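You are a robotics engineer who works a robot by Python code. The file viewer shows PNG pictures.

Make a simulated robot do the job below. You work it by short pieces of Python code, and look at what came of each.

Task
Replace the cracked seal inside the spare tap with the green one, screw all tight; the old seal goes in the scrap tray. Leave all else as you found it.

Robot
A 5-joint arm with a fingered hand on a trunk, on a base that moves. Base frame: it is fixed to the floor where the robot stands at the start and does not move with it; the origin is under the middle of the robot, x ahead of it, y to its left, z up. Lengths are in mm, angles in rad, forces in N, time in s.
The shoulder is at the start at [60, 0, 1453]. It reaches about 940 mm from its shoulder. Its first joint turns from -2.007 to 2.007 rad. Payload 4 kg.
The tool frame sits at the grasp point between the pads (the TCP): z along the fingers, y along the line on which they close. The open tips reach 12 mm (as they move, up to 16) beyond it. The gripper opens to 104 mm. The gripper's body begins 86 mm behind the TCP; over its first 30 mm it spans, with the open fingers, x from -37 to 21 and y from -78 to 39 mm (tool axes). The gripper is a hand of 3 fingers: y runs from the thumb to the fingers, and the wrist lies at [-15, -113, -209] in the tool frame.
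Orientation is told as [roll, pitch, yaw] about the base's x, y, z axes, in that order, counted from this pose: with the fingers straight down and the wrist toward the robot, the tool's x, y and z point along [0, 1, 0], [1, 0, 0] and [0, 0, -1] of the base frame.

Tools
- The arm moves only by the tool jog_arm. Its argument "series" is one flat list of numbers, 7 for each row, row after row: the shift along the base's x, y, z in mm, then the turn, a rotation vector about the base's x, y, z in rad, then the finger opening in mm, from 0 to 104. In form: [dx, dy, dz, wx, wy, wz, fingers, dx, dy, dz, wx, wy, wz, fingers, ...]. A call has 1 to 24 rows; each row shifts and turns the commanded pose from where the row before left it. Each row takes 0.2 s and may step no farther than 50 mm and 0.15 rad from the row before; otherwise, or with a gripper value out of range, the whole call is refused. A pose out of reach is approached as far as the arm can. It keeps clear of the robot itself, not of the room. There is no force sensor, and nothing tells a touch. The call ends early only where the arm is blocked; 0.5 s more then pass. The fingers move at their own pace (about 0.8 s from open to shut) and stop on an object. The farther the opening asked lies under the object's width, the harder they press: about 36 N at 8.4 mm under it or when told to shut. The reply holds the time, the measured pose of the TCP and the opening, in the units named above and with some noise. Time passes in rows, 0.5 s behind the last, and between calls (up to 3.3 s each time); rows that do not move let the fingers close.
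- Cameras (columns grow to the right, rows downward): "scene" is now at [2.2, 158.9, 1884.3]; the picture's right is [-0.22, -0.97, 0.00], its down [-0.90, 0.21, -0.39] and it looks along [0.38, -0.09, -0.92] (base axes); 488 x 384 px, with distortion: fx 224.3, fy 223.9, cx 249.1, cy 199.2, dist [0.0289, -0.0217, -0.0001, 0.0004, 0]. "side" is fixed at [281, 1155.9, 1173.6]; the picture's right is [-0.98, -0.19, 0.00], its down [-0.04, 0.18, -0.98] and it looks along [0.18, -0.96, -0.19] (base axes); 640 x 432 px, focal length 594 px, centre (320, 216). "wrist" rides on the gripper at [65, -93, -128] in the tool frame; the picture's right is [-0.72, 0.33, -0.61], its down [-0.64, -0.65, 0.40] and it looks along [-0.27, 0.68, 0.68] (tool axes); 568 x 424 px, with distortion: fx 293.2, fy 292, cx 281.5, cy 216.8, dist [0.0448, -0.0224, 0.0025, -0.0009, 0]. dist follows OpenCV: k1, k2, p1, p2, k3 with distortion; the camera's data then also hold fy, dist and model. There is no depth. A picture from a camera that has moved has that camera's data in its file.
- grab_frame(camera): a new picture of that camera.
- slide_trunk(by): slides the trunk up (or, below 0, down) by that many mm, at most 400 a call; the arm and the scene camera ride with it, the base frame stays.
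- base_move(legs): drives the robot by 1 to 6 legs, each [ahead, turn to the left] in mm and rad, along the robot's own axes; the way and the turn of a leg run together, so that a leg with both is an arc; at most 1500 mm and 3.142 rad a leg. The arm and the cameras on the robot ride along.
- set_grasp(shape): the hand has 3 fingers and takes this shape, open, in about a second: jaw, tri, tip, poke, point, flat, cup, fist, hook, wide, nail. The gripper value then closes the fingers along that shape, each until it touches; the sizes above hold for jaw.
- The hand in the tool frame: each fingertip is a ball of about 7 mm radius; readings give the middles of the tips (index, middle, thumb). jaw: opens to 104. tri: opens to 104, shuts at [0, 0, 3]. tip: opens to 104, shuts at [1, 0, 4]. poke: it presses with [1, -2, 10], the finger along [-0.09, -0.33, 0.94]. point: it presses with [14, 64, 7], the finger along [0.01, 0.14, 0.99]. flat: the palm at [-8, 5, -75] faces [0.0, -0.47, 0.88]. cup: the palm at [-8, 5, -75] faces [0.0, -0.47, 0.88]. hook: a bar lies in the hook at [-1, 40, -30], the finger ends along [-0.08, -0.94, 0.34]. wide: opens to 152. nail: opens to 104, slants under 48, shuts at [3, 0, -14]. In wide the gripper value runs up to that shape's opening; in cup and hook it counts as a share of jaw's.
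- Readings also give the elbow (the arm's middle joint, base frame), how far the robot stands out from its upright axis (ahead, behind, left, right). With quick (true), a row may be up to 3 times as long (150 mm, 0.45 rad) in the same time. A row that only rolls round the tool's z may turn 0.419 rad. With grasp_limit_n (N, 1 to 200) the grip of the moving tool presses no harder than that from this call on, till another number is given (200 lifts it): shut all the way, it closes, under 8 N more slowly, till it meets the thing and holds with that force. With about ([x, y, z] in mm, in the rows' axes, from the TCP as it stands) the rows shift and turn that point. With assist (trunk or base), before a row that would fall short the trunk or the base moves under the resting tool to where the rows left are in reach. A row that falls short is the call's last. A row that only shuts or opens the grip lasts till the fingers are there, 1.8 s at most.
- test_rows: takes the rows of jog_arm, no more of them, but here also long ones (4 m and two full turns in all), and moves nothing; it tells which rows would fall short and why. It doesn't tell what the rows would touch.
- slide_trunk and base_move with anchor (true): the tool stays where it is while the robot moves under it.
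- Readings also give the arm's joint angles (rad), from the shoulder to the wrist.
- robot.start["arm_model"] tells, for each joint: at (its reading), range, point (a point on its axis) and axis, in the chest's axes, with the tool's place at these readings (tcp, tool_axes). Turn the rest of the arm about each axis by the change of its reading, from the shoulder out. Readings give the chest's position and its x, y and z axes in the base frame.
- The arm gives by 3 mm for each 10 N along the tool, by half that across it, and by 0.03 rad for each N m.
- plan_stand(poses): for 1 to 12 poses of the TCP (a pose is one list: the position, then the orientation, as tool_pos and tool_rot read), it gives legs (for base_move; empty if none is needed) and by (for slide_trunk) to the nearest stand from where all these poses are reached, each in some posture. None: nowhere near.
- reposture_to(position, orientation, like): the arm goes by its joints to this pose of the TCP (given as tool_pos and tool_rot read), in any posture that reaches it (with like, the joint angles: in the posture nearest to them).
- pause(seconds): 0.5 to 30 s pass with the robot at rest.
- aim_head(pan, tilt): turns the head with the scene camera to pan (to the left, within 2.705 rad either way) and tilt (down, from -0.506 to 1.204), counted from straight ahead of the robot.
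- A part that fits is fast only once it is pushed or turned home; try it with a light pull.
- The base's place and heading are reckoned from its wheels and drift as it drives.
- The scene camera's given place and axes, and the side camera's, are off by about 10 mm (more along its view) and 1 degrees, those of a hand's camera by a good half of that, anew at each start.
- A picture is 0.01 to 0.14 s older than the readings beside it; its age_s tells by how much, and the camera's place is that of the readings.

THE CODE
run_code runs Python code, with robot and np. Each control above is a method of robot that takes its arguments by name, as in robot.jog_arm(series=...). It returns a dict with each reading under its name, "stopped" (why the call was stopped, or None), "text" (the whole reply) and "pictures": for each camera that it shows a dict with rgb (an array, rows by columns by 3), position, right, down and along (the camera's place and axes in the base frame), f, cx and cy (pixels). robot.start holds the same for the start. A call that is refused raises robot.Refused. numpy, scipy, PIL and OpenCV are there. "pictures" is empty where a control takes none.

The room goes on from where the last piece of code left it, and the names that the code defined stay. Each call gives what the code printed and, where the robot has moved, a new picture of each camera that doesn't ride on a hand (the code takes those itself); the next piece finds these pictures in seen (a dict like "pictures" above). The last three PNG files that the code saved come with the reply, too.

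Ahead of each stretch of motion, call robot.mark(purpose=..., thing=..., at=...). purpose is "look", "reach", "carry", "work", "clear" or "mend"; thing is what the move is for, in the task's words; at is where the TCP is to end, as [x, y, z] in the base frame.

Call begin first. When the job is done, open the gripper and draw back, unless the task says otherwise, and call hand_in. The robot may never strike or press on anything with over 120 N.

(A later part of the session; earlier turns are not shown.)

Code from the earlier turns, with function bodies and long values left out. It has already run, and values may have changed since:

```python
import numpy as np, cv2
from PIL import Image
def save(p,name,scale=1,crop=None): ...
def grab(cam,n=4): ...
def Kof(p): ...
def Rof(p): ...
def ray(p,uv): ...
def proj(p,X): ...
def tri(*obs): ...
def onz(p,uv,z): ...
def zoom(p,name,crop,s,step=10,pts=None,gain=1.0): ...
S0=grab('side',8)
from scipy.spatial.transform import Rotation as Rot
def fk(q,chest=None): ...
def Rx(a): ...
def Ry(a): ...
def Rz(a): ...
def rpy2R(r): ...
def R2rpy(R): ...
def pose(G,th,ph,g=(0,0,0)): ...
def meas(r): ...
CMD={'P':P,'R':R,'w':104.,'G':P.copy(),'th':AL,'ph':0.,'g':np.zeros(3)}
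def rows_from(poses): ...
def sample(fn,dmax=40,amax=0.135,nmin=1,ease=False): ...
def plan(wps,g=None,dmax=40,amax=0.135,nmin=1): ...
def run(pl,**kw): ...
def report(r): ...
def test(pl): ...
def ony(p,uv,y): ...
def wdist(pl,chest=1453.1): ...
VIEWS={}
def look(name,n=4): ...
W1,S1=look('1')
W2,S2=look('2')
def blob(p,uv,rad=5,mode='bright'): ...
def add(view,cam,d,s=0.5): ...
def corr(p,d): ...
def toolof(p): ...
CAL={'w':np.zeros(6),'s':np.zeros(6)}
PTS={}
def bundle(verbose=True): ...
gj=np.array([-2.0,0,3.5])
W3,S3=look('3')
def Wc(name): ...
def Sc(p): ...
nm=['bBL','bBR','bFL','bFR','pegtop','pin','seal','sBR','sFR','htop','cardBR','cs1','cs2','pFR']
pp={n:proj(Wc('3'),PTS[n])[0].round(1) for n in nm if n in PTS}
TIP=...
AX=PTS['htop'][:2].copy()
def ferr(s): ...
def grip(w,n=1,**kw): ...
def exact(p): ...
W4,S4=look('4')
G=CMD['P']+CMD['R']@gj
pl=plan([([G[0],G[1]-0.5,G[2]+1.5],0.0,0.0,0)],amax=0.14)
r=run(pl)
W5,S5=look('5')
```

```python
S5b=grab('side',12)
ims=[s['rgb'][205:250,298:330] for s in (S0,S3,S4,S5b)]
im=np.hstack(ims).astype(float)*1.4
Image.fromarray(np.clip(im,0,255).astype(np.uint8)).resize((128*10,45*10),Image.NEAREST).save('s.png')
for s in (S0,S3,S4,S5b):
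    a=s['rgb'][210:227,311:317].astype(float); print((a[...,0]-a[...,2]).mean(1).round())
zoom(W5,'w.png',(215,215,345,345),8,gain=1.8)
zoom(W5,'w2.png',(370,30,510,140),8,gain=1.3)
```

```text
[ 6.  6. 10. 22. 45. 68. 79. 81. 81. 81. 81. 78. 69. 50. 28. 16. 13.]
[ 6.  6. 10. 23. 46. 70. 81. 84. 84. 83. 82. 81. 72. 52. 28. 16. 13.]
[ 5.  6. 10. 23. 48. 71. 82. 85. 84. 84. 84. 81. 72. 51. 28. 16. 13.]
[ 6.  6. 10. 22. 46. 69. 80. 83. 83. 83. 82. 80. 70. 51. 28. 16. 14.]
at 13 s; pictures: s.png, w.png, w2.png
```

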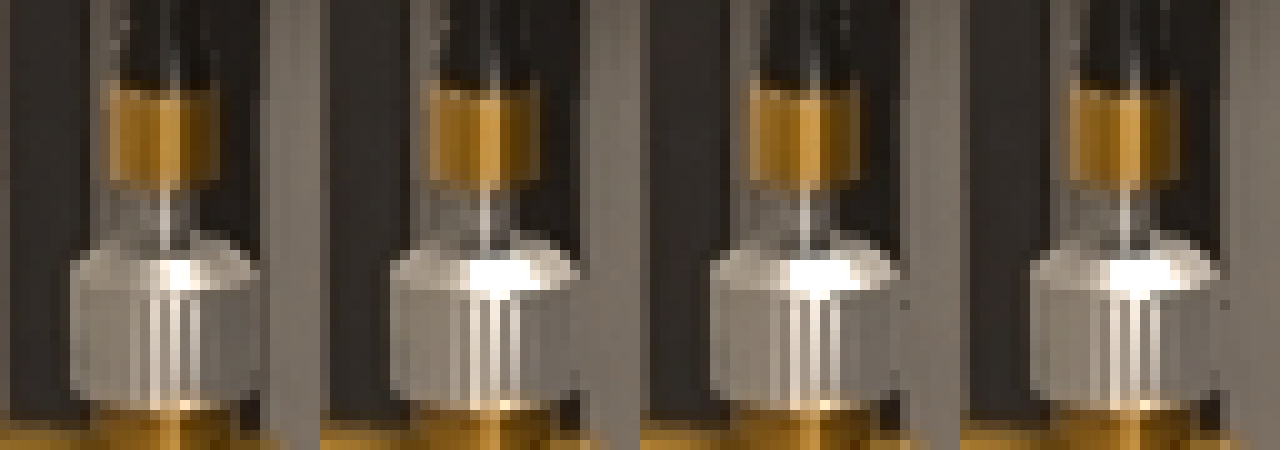

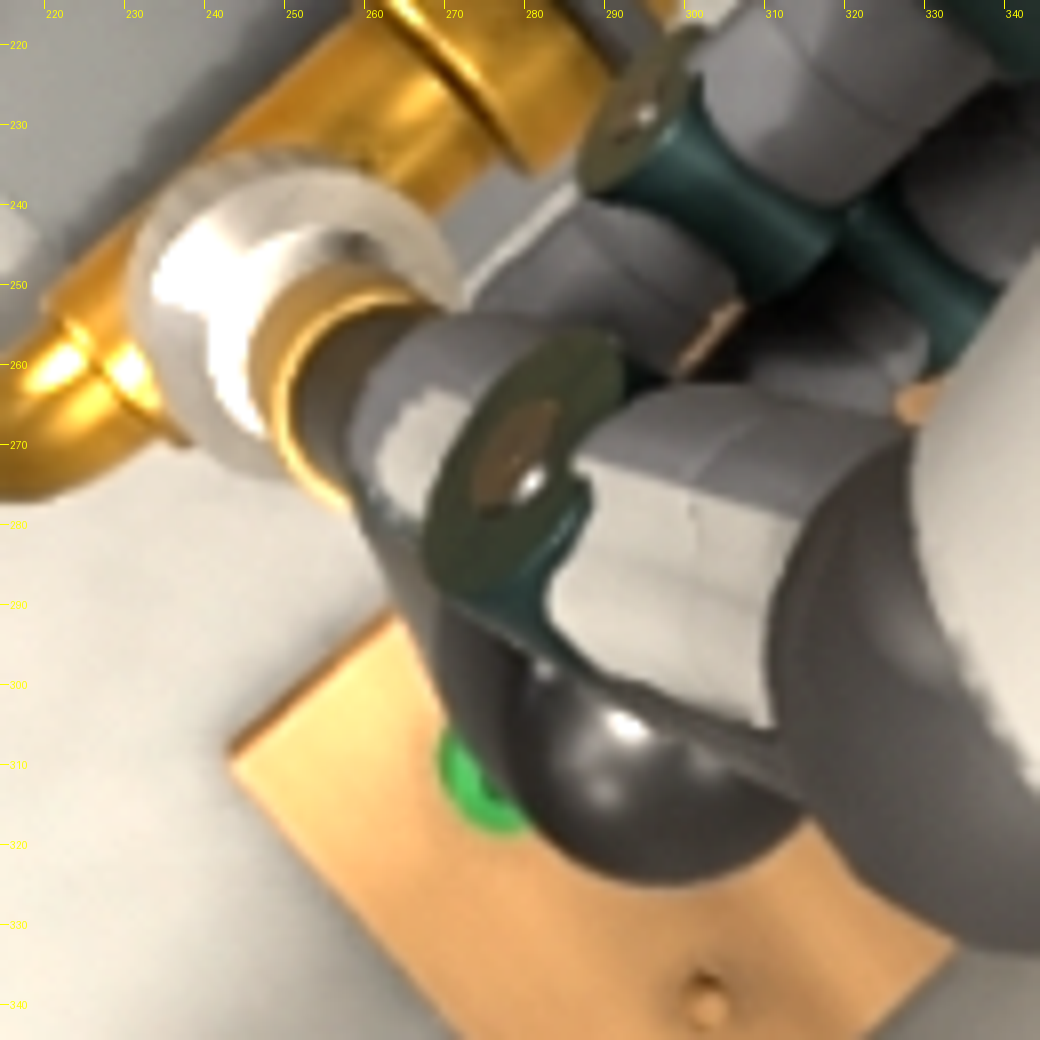

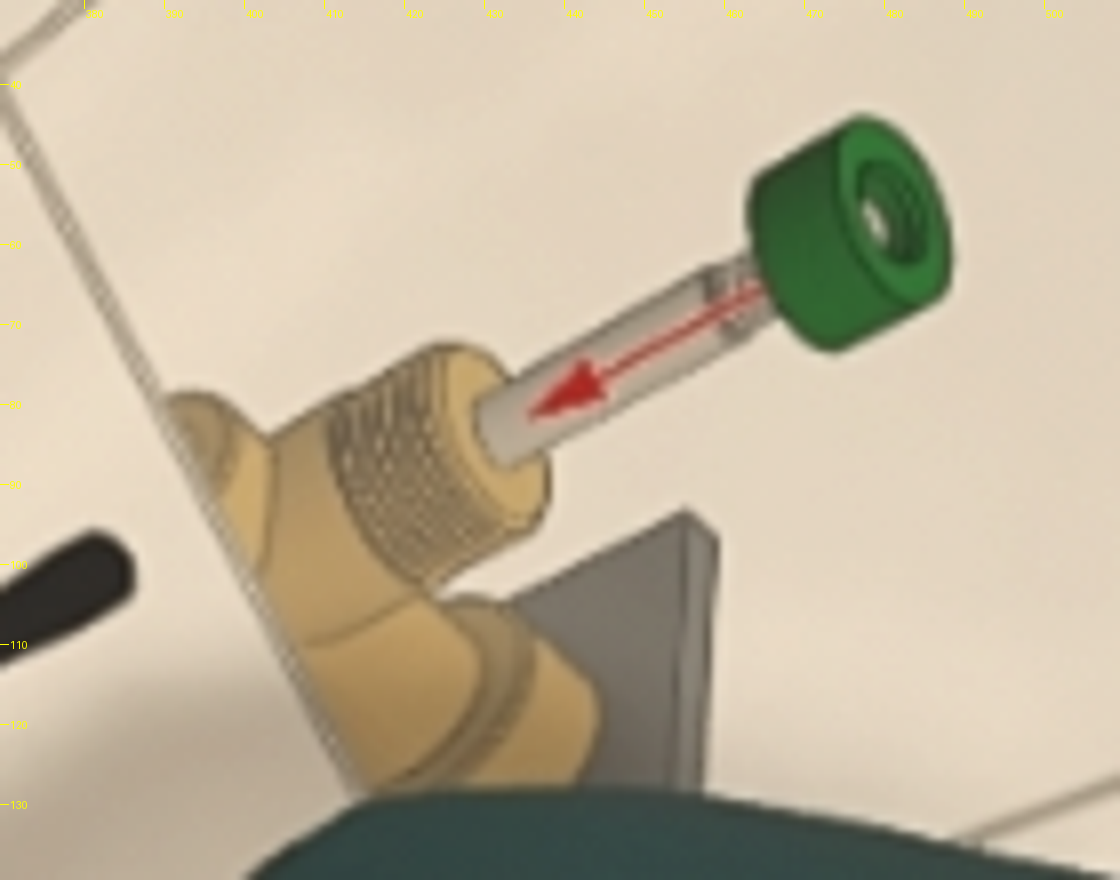

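```python
robot.mark(purpose='mend',thing='handle of the spare tap (grip anew after the thumb slipped)',at=[float(AX[0]),float(AX[1]),1033])
g2=np.array([-0.5,0,3.5])
OFF=np.array([0.4,1.2,0.0])   # reached minus commanded
r=grip(46,grasp_limit_n=200)
W6,S6=look('6'); exact(W6); print(r['fingertips'],ferr(S6))
zoom(W6,'w.png',(215,215,345,365),7,gain=1.8,pts=proj(Wc('6'),[PTS['htop']]))
```

```text
t 14.5 pos [ 493.4   86.1 1036.1] rot [0.001, 0.644, 0.149] w 46.3 dP [-0.   1.2  0.8] dR [ 0.001 -0.002 -0.011]
exact G [ 491.51   84.5  1033.5 ] dG [-0.18  1.93  1.  ] dR [-0.0021 -0.0014 -0.0135]
[[6.2, 28.9, 3.9], [-10.6, 30.1, 3.7], [-1.3, -31.9, 3.2]] (218.49, 8.82)
at 14 s; pictures: scene, side, w.png
```

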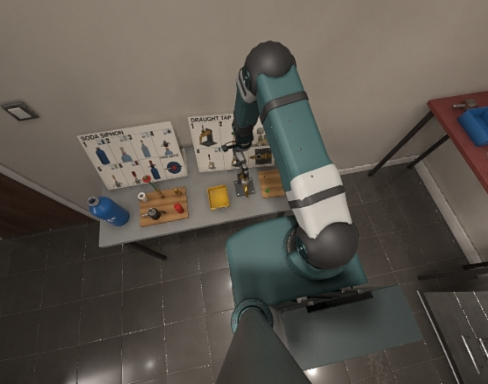

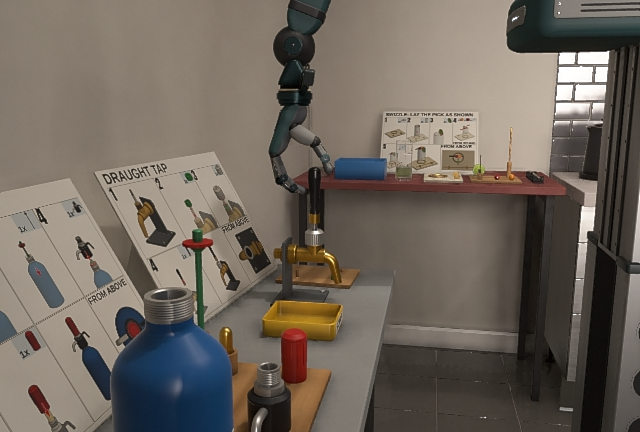

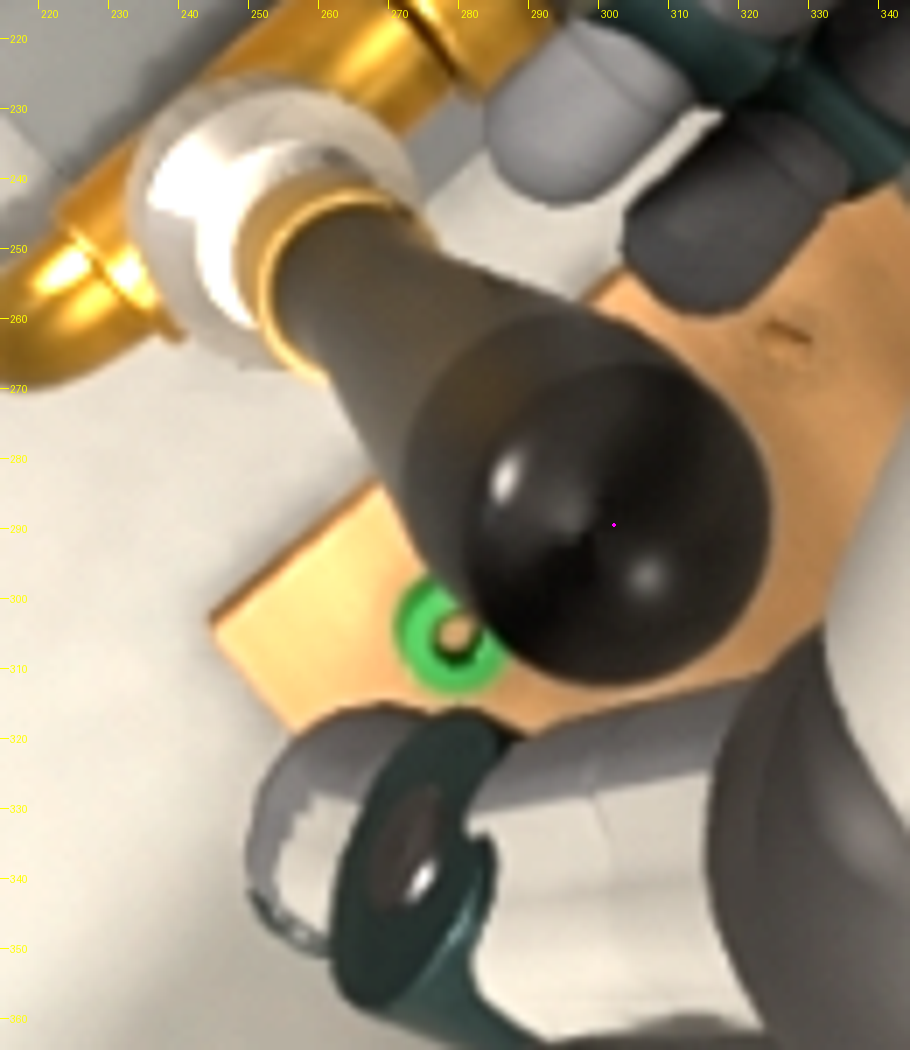

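```python
CMD['P']=CMD['P']+np.array([0.3,1.45,0.4]); CMD['R']=Rz(-0.0115)@CMD['R']
robot.mark(purpose='work',thing='handle of the spare tap (unscrew)',at=[float(AX[0]),float(AX[1]),1033])
P,R=pose([AX[0],AX[1],1029.5],0,0,g2)
r=run(([(P,R,38),(P,R,0)],dict(th=0,ph=0,g=g2))); print(r['fingertips'])
W7,S7=look('7',2); exact(W7)
pl=plan([([AX[0],AX[1],1029.7],0.0,0.55,0)],amax=0.14)
r=run(pl); print(r['fingertips'],r['joint angles'])
W8,S8=look('8'); exact(W8); print(ferr(S8))
zoom(S8,'s.png',(270,110,370,250),6,gain=1.4); zoom(W8,'w.png',(215,215,345,365),7,gain=1.8,pts=proj(Wc('8'),[PTS['htop']]))
```

```text
t 15.9 pos [ 493.5   82.9 1031.6] rot [-0.002, 0.641, 0.157] w 27.5 dP [-0.2 -1.3 -0.7] dR [-0.001 -0.005  0.001]
[[6.4, 18.4, 4.2], [-11.0, 17.7, 4.1], [0.7, -23.7, 3.4]]
exact G [ 492.5    81.73 1028.39] dG [ 0.78 -1.6  -1.11] dR [-0.0003 -0.0038 -0.0007]
t 17.4 pos [ 493.9   82.5 1033.2] rot [-0.019, 0.617, 0.747] w 20.9 dP [ 1.  -2.6  0.7] dR [ 0.008 -0.032  0.001]
[[7.3, 17.9, 4.9], [-11.5, 13.2, 2.9], [5.7, -20.1, 1.8]] [-0.202, 1.052, 0.0, 1.731, 0.0, 0.325, -0.557]
exact G [ 493.93   80.13 1030.57] dG [ 2.21 -3.2   0.87] dR [ 0.0061 -0.0326  0.0007]
(218.52, 8.91)
at 17 s; pictures: scene, side, s.png, w.png
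```

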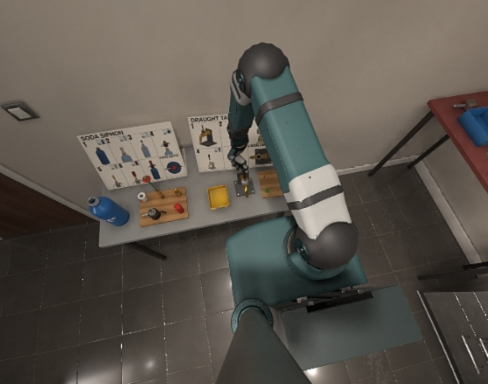

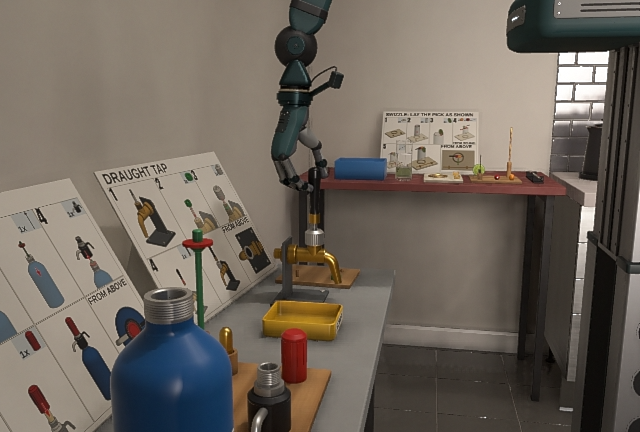

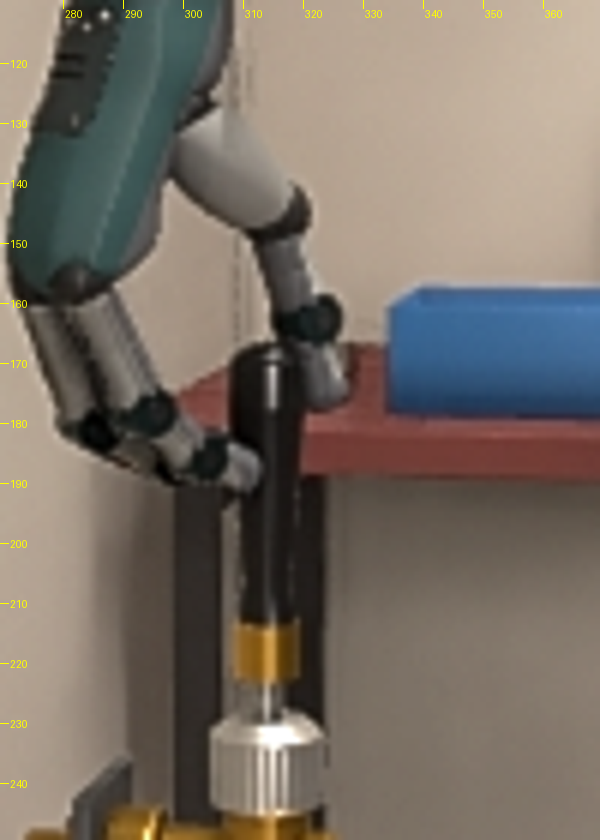

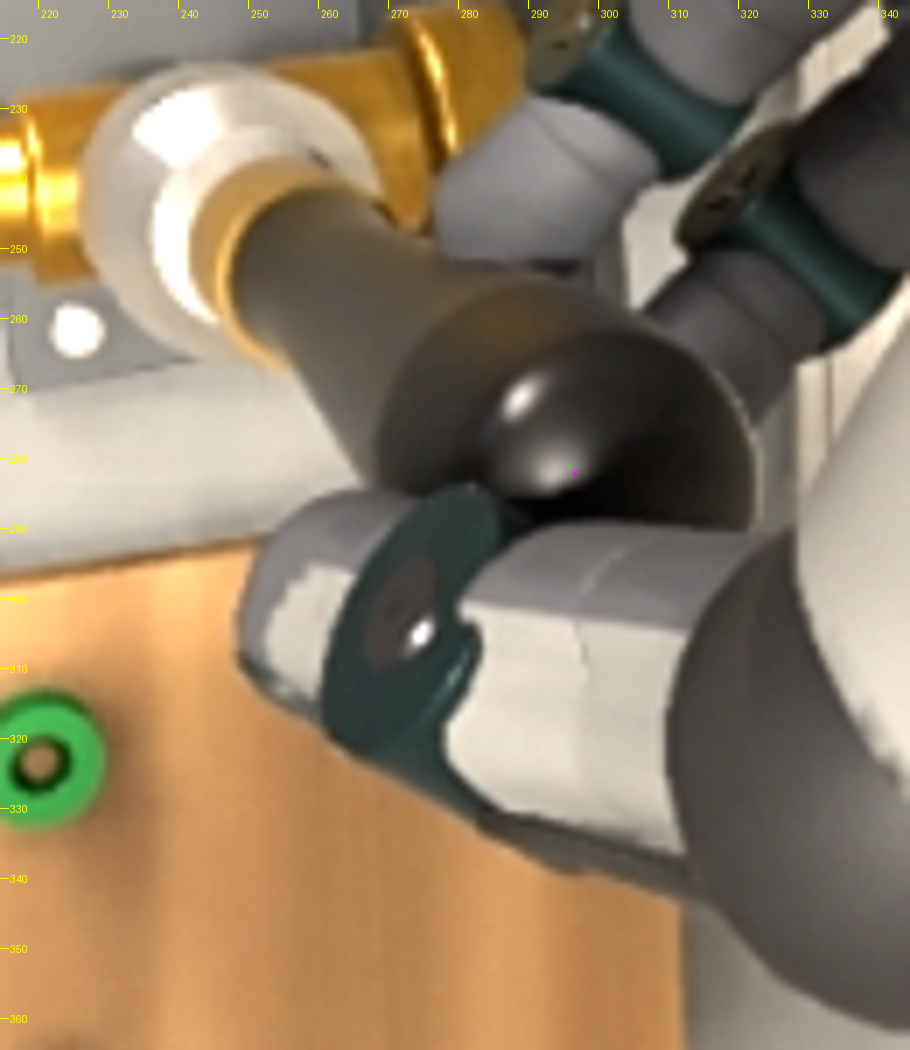

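```python
def state(name,n=2):
    W,S=look(name,n); P,R=toolof(W); ft=np.array(VIEWS[name]['r']['fingertips'])
    G=P+R@CMD['g']; G0=CMD['P']+CMD['R']@CMD['g']
    tips=(P+ft@R.T); rel=tips[:,:2]-AX
    print(name,'dG',(G-G0).round(1),'dR',Rot.from_matrix(R@CMD['R'].T).as_rotvec().round(3),'yaw',np.degrees(R2rpy(R)[2]).round(1),'tipx',ft[:,0],'r',np.linalg.norm(rel,axis=1).round(1),'az',np.degrees(np.arctan2(rel[:,1],rel[:,0])).round(0),'z',tips[:,2].round(1),'ferr',ferr(S))
    return W,S
def past(name):
    W=VIEWS[name]['w']; P,R=toolof(W); ft=np.array(VIEWS[name]['r']['fingertips']); tips=(P+ft@R.T); rel=tips[:,:2]-AX
    print(name,'yaw',np.degrees(R2rpy(R)[2]).round(1),'tipx',ft[:,0],'r',np.linalg.norm(rel,axis=1).round(1),'az',np.degrees(np.arctan2(rel[:,1],rel[:,0])).round(0),'z',tips[:,2].round(1))
for k in '4578': past(k)
r=run(plan([([AX[0],AX[1],1029.9],0.0,0.9,0)],amax=0.14))
W,S=state('9',4)
zoom(S,'s.png',(270,110,370,250),6,gain=1.4); zoom(W,'w.png',(215,215,345,365),7,gain=1.8,pts=proj(Wc('9'),[PTS['htop']]))
```

```text
4 yaw -156.4 tipx [  5.2 -10.9   0.1] r [15.9 16.9 17.1] az [-127.  174.   14.] z [1018.4 1017.1 1042.2]
5 yaw 8.6 tipx [  7.  -11.1   9.7] r [19.4 18.  17.2] az [50. -8. 73.] z [1029.7 1026.3 1039.4]
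7 yaw 8.9 tipx [  6.4 -11.    0.7] r [15.7 18.8 18.4] az [  28.  -31. -169.] z [1016.8 1017.3 1042.7]
8 yaw 42.7 tipx [  7.3 -11.5   5.7] r [13.7 18.3 16.2] az [  59.  -12. -146.] z [1018.9 1023.6 1043.5]
t 18.4 pos [ 492.4   82.5 1034. ] rot [-0.036, 0.624, 1.118] w 21.5 dP [ 0.2 -3.   1.3] dR [ 0.007 -0.036  0.003]
9 dG [ 1.8 -2.4 -1.3] dR [ 0.006 -0.035  0.002] yaw 64.0 tipx [  9.1 -12.3   0.1] r [14.  18.2 17.4] az [  94.   12. -110.] z [1018.3 1021.5 1042.5] ferr (218.37, 8.83)
at 18 s; pictures: scene, side, s.png, w.png
```

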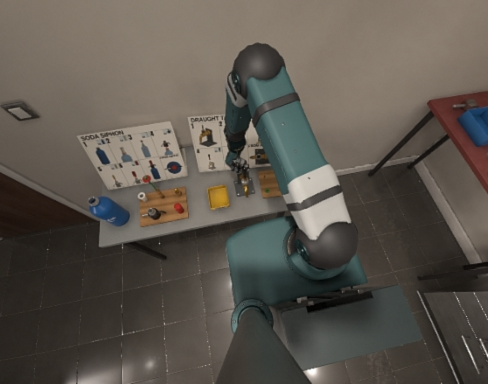

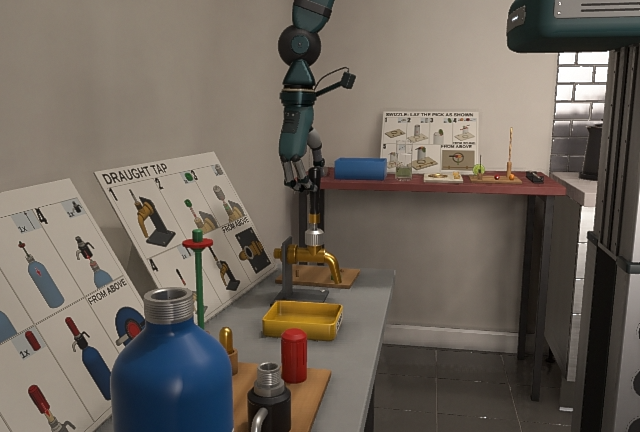

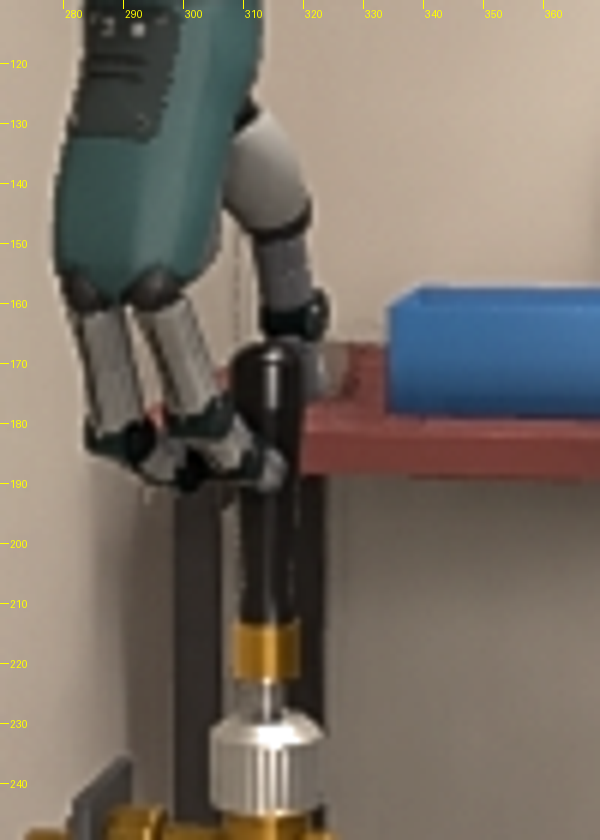

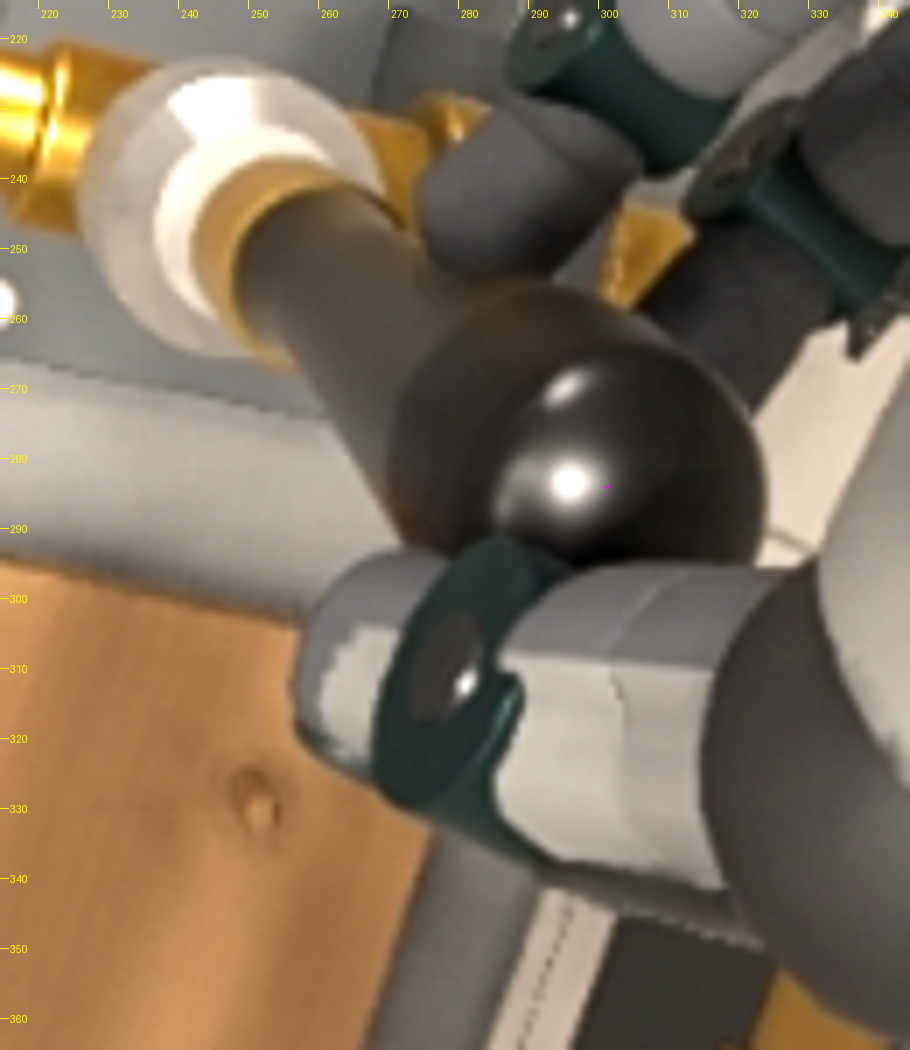

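```python
r=run(plan([([AX[0],AX[1],1030.7],0.0,2.92,0)],amax=0.14),grasp_limit_n=14)
W,S=state('10',6)
zoom(S,'s.png',(270,110,370,250),6,gain=1.4); zoom(W,'w.png',(215,215,345,365),7,gain=1.8,pts=proj(Wc('10'),[PTS['htop']]))
```

```text
t 21.7 pos [ 490.9   81.7 1033.5] rot [0.004, 0.633, -3.114] w 24.4 dP [ 1.3 -1.1  0. ] dR [-0.004  0.013  0.005]
10 dG [ 0.7 -0.2  0.2] dR [-0.001  0.01   0.004] yaw -178.6 tipx [  7.5 -12.6  -0.6] r [15.  17.  18.4] az [-145.  137.    1.] z [1020.9 1022.3 1044.3] ferr (218.06, 8.96)
at 22 s; pictures: scene, side, s.png, w.png
```

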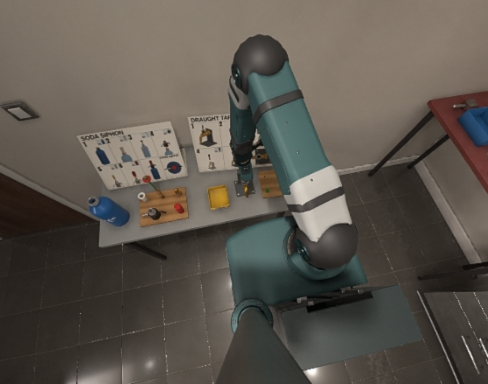

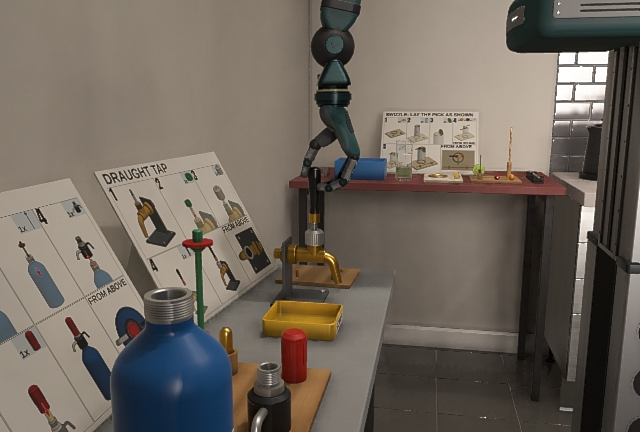

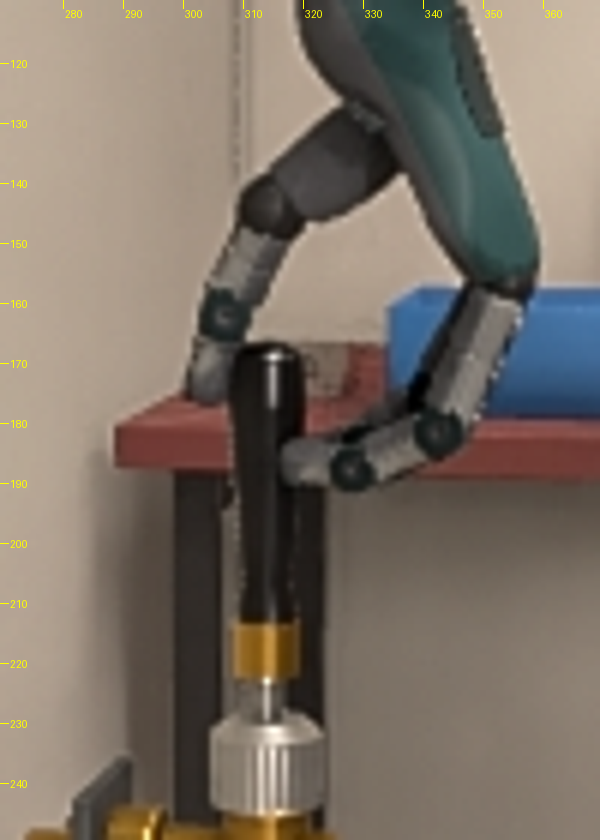

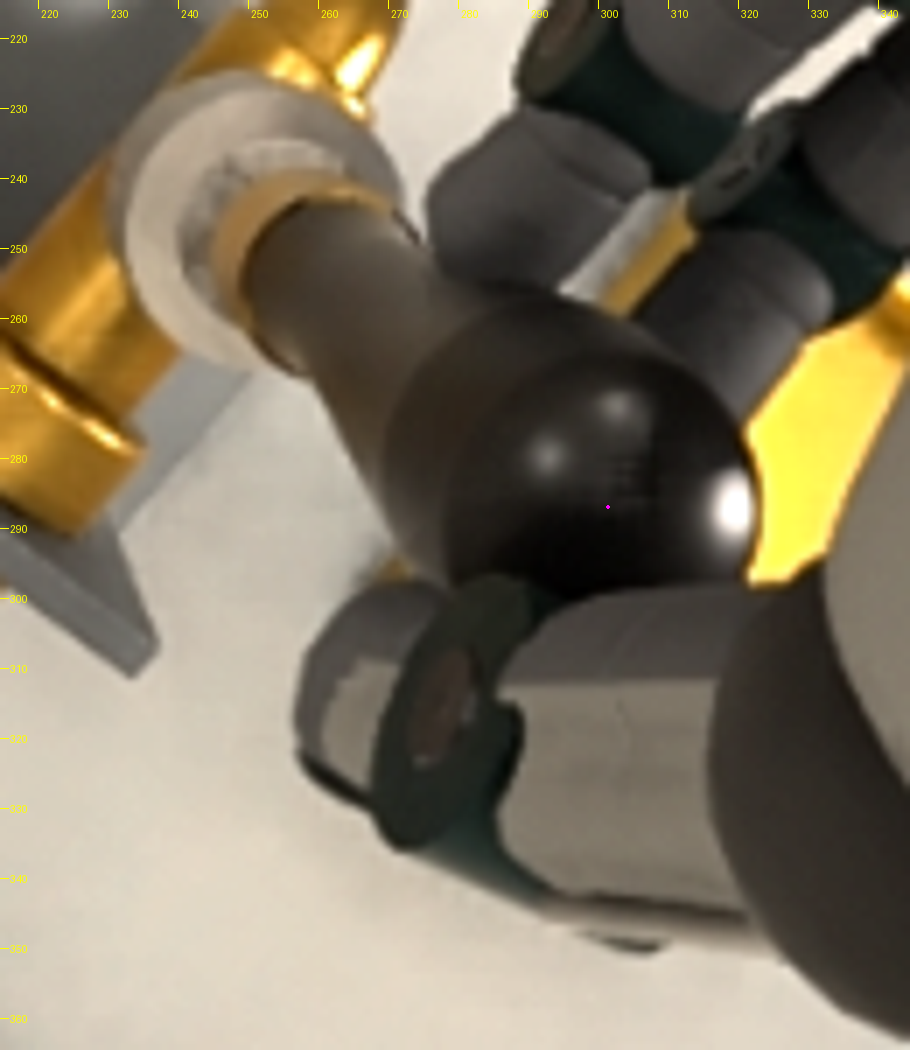

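```python
def cat(*pls):
    poses=[];st={}
    for p in pls: poses+=p[0]; st.update(p[1])
    return poses,st
def hold(w,pl=None):
    P,R=(CMD['P'],CMD['R']) if pl is None else pl[0][-1][:2]
    return [(P,R,w)],{}
def setw(pl,w): return [(p,r,w) for p,r,_ in pl[0]],pl[1]
g3=np.array([-1.2,0,3.5])
back=setw(plan([([AX[0],AX[1],1030.5],0.0,-2.92,48)],g=g3,amax=0.147),48)
r=run(cat(hold(48),back))
W,S=state('11',3)
fw=setw(plan([([AX[0],AX[1],1031.3],0.0,-0.9,0)],amax=0.14),0)
r=run(cat(hold(0),fw),grasp_limit_n=14)
W,S=state('12',6)
zoom(S,'s.png',(270,110,370,250),6,gain=1.4); zoom(W,'w.png',(215,215,345,365),7,gain=1.8,pts=proj(Wc('12'),[PTS['htop']]))
```

```text
t 31.6 pos [ 489.7   80.8 1033.9] rot [0.0, 0.644, -2.714] w 47.8 dP [-0.6 -0.6  0.6] dR [-0.001  0.002  0.003]
11 dG [-0.6 -0.5  0.2] dR [ 0.002 -0.001  0.001] yaw -155.7 tipx [  5.9 -11.7   0.3] r [26.4 27.1 25. ] az [-140. -178.   20.] z [1012.2 1012.2 1050.5] ferr (218.04, 8.83)
t 35.9 pos [ 495.4   81.5 1035.9] rot [0.005, 0.643, -0.791] w 26.0 dP [ 1.3 -1.2  1.8] dR [ 0.001 -0.005  0.002]
12 dG [ 0.1 -0.6  1.4] dR [ 0.001 -0.002  0.001] yaw -45.4 tipx [  5.8 -12.4   0.5] r [15.8 18.3 16.9] az [-20. -84. 130.] z [1021.1 1021.3 1047. ] ferr (217.92, 8.95)
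at 36 s; pictures: scene, side, s.png, w.png
```

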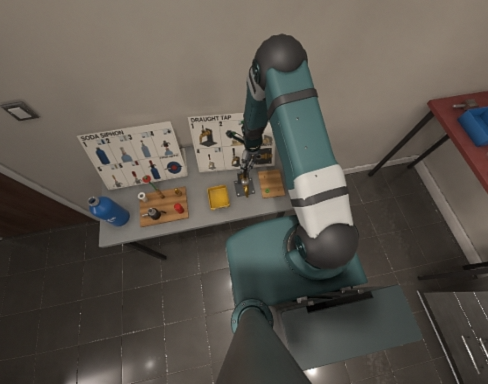

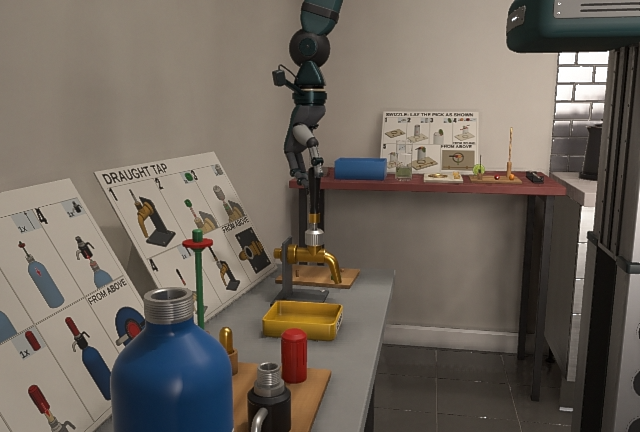

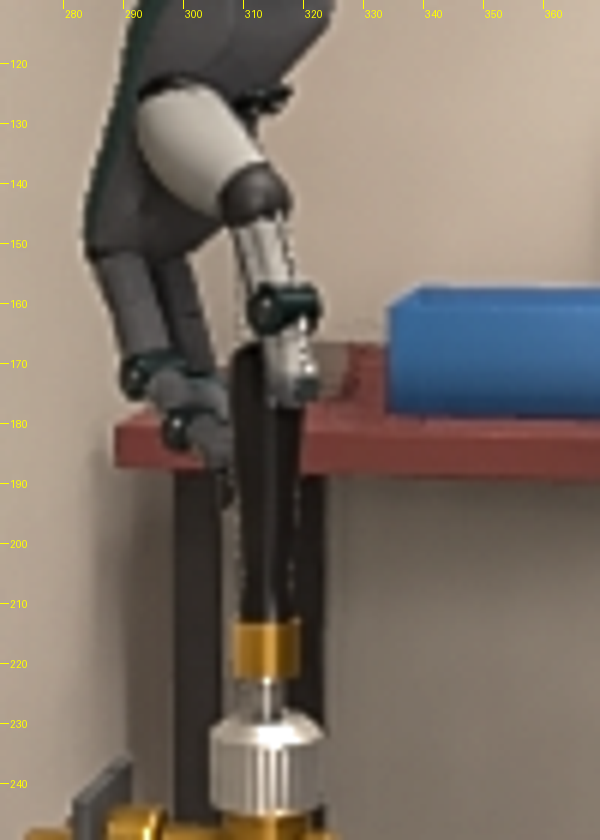

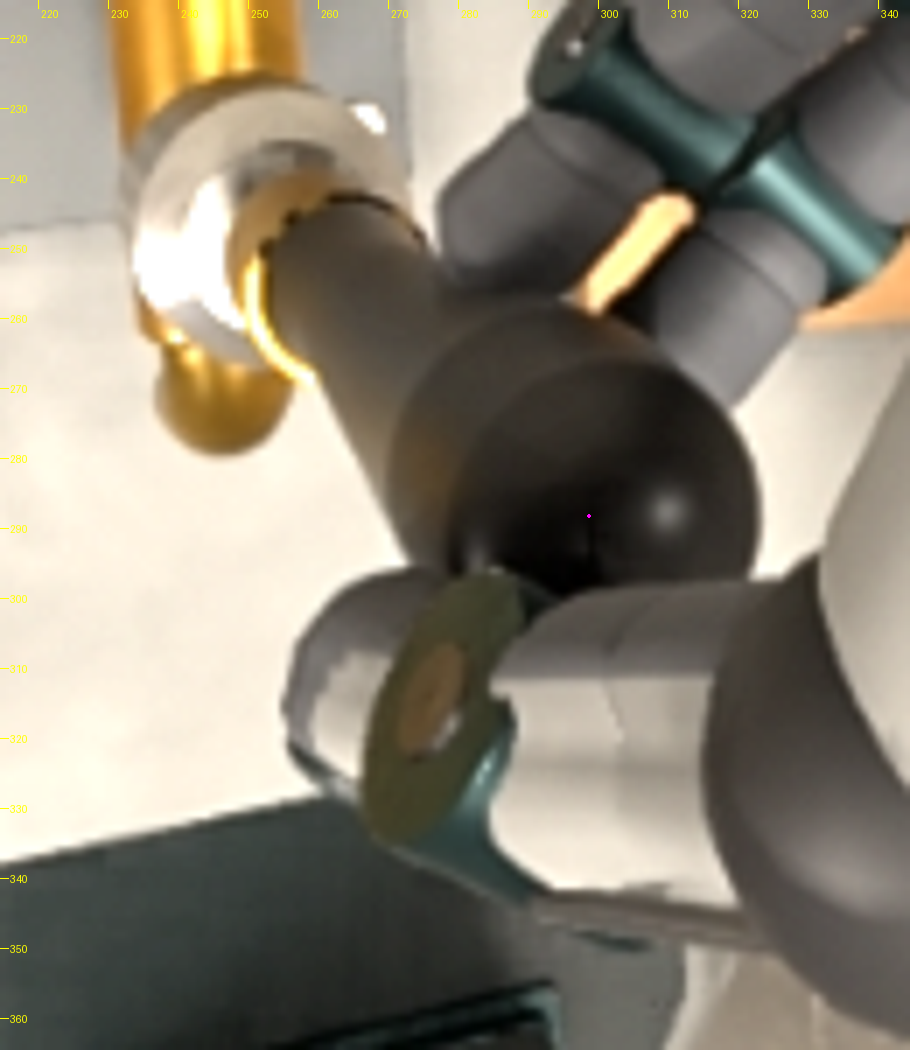

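```python
r=run(plan([([AX[0],AX[1],1034.5],0.0,0.7,0)],amax=0.14))
W,S=state('13',6)
zoom(S,'s.png',(270,110,370,250),6,gain=1.4); zoom(W,'w.png',(215,215,345,365),7,gain=1.8,pts=proj(Wc('13'),[PTS['htop']]))
```

```text
t 38.9 pos [ 492.6   83.9 1036.2] rot [-0.006, 0.639, 0.923] w 25.1 dP [ 0.6 -1.8 -1.1] dR [ 0.003 -0.008  0.005]
13 dG [ 2.  -1.9 -1.1] dR [-0.003 -0.01   0.007] yaw 52.8 tipx [ 7.2 -9.9 -0.9] r [14.  18.8 17.9] az [  77.   15. -119.] z [1022.9 1022.  1047.1] ferr (217.74, 8.87)
at 39 s; pictures: scene, side, s.png, w.png
```

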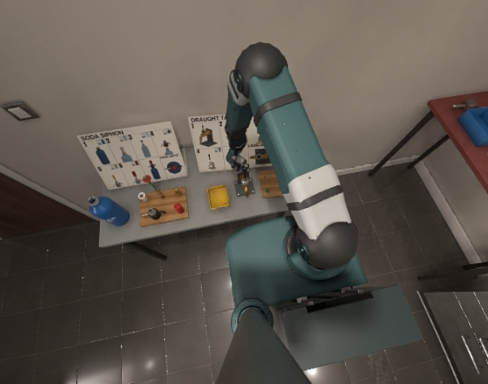

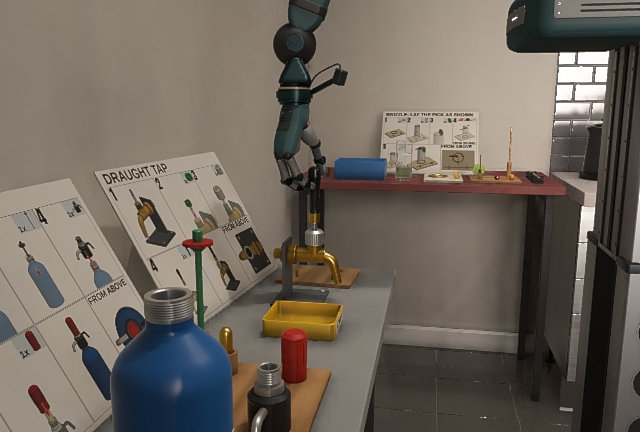

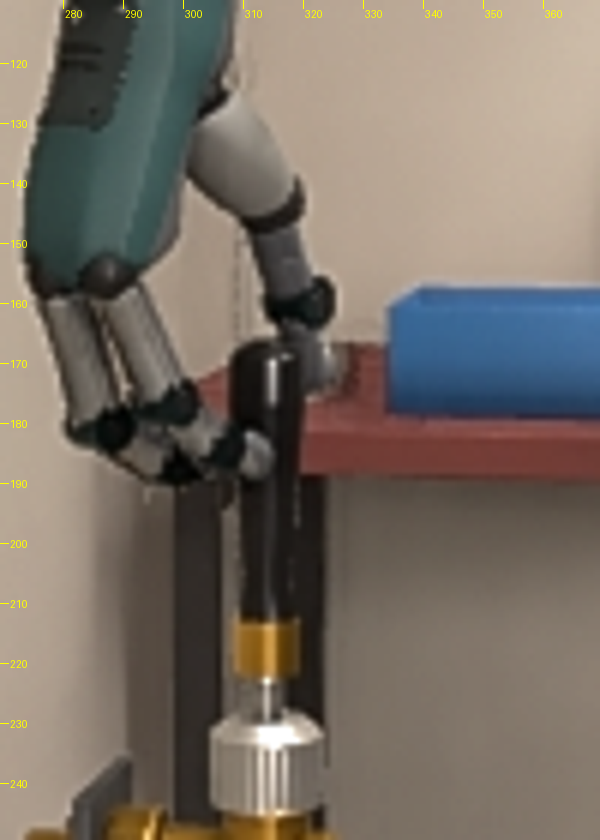

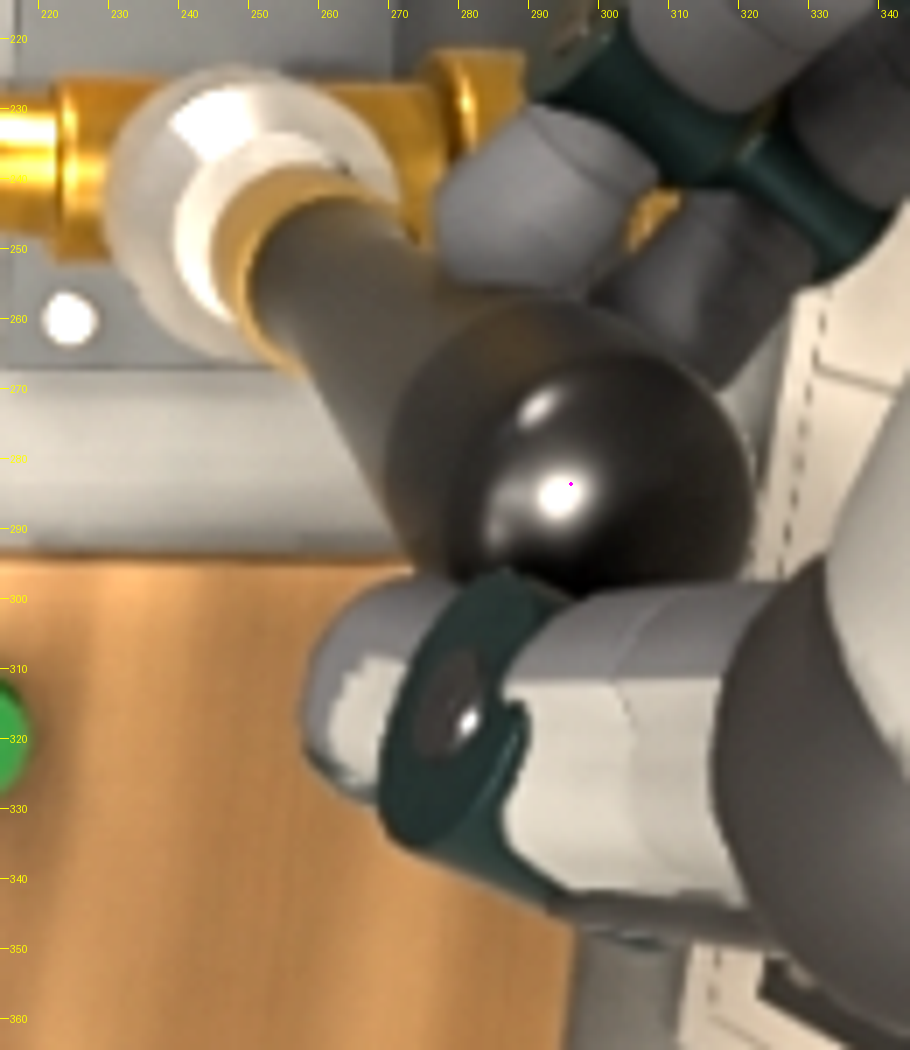

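```python
r=run(plan([([AX[0],AX[1],1035.6],0.0,2.92,0)],amax=0.14))
W,S=state('14',6)
zoom(S,'s.png',(270,110,370,250),6,gain=1.4); zoom(W,'w.png',(215,215,345,365),7,gain=1.8,pts=proj(Wc('14'),[PTS['htop']]))
```

```text
t 42.4 pos [ 488.6   80.6 1037.8] rot [0.002, 0.636, -3.113] w 24.7 dP [-1.  -1.5 -0.6] dR [-0.002  0.01   0.009]
14 dG [ 0.8 -1.  -0.8] dR [-0.     0.01   0.009] yaw -178.4 tipx [  5.1 -12.   -0.5] r [14.7 16.1 18.3] az [-149.  144.   -4.] z [1024.3 1023.9 1048.6] ferr (217.52, 8.66)
at 42 s; pictures: scene, side, s.png, w.png
```

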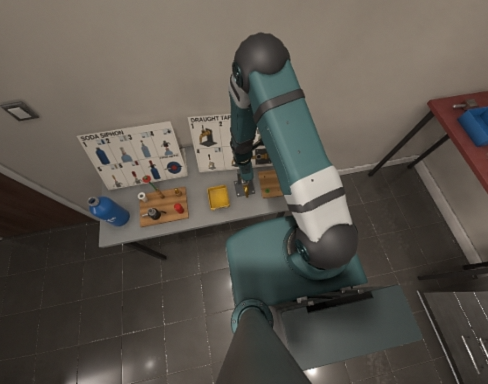

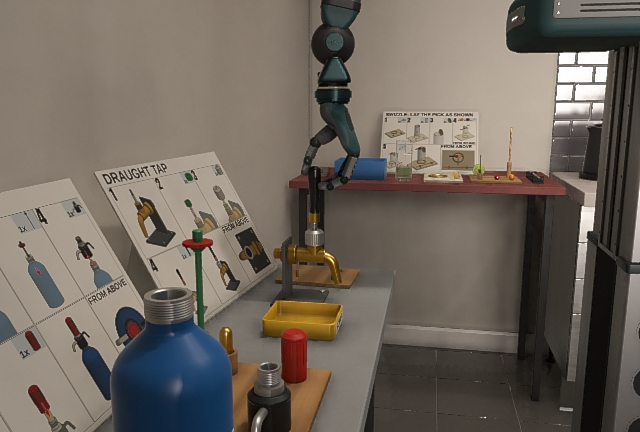

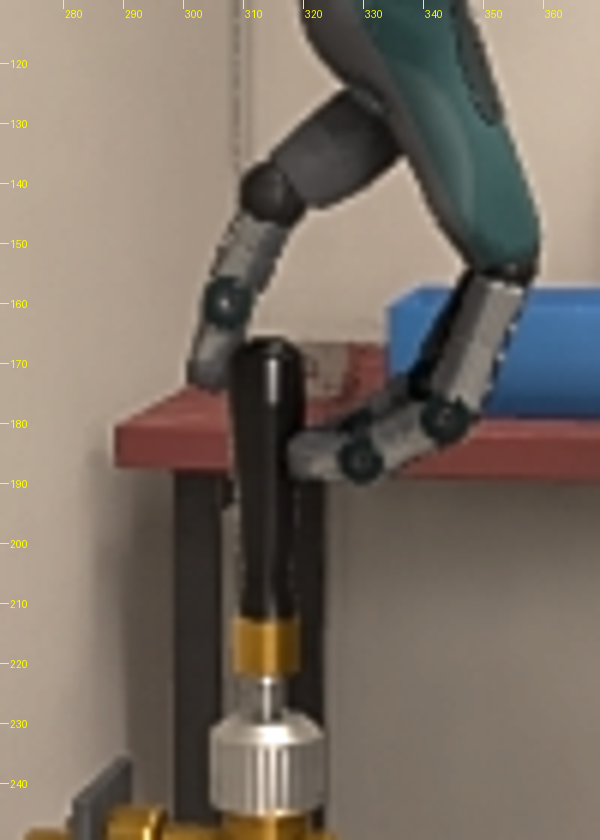

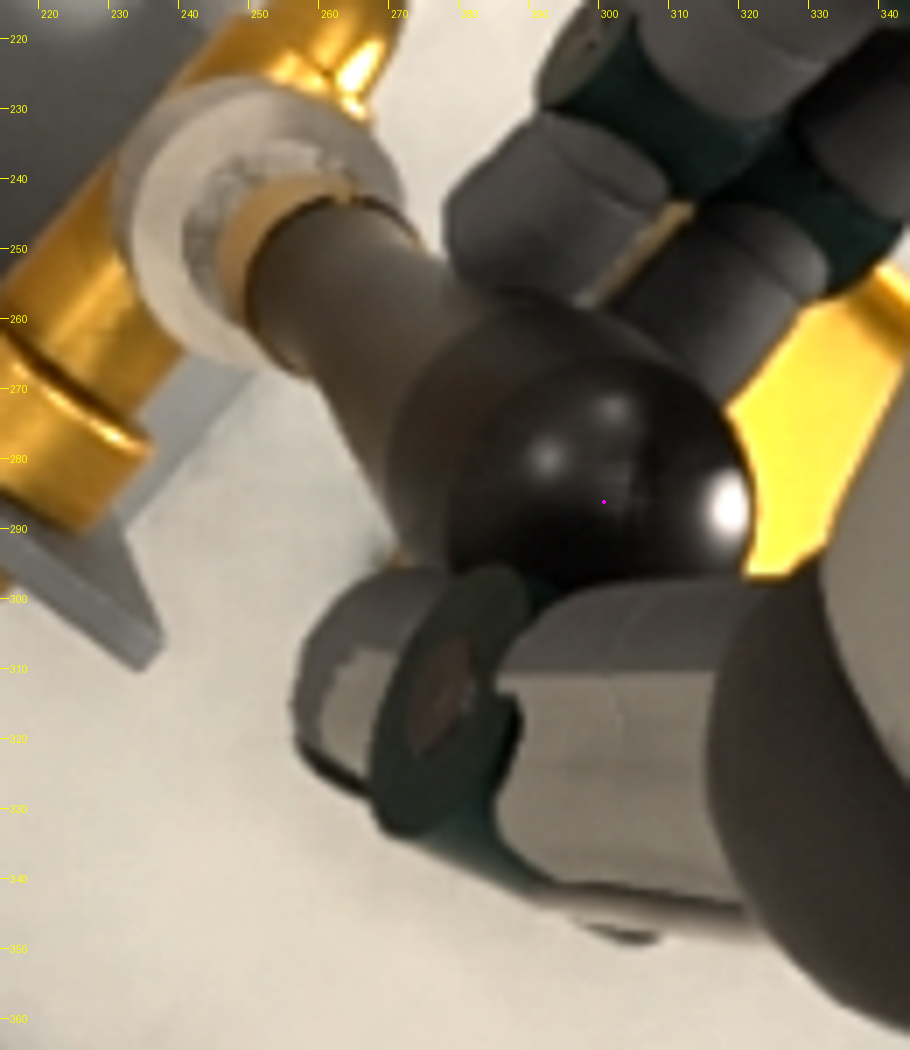

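```python
back=setw(plan([([AX[0],AX[1],1032.0],0.0,-2.92,48)],amax=0.147),48)
r=run(cat(hold(48),back))
W,S=state('15',3)
fw=setw(plan([([AX[0],AX[1],1035.5],0.0,-1.3,0)],amax=0.14),0)
r=run(cat(hold(0),fw),grasp_limit_n=12)
W,S=state('16',6)
zoom(S,'s.png',(270,110,370,250),6,gain=1.4); zoom(W,'w.png',(215,215,345,365),7,gain=1.8,pts=proj(Wc('16'),[PTS['htop']]))
```

```text
t 52.3 pos [ 489.7   78.3 1036.7] rot [-0.001, 0.649, -2.717] w 47.1 dP [-0.6 -3.1  1.9] dR [ 0.002 -0.003  0.001]
15 dG [-0.5 -2.4  1.9] dR [ 0.003 -0.004 -0.   ] yaw -155.7 tipx [  6.1 -10.   -0.2] r [27.6 26.  23.7] az [-136. -171.   17.] z [1014.  1014.8 1053.2] ferr (217.55, 8.89)
t 55.8 pos [ 494.8   80.7 1037.4] rot [-0.005, 0.647, -1.201] w 23.7 dP [ 1.2 -1.1 -0.9] dR [-0.     0.004  0.002]
16 dG [ 0.5 -1.2 -0.7] dR [0.    0.006 0.001] yaw -68.9 tipx [  5.7 -11.4   1. ] r [16.3 19.4 15. ] az [ -44. -101.  103.] z [1023.1 1022.5 1047.5] ferr (217.39, 8.81)
at 56 s; pictures: scene, side, s.png, w.png
```

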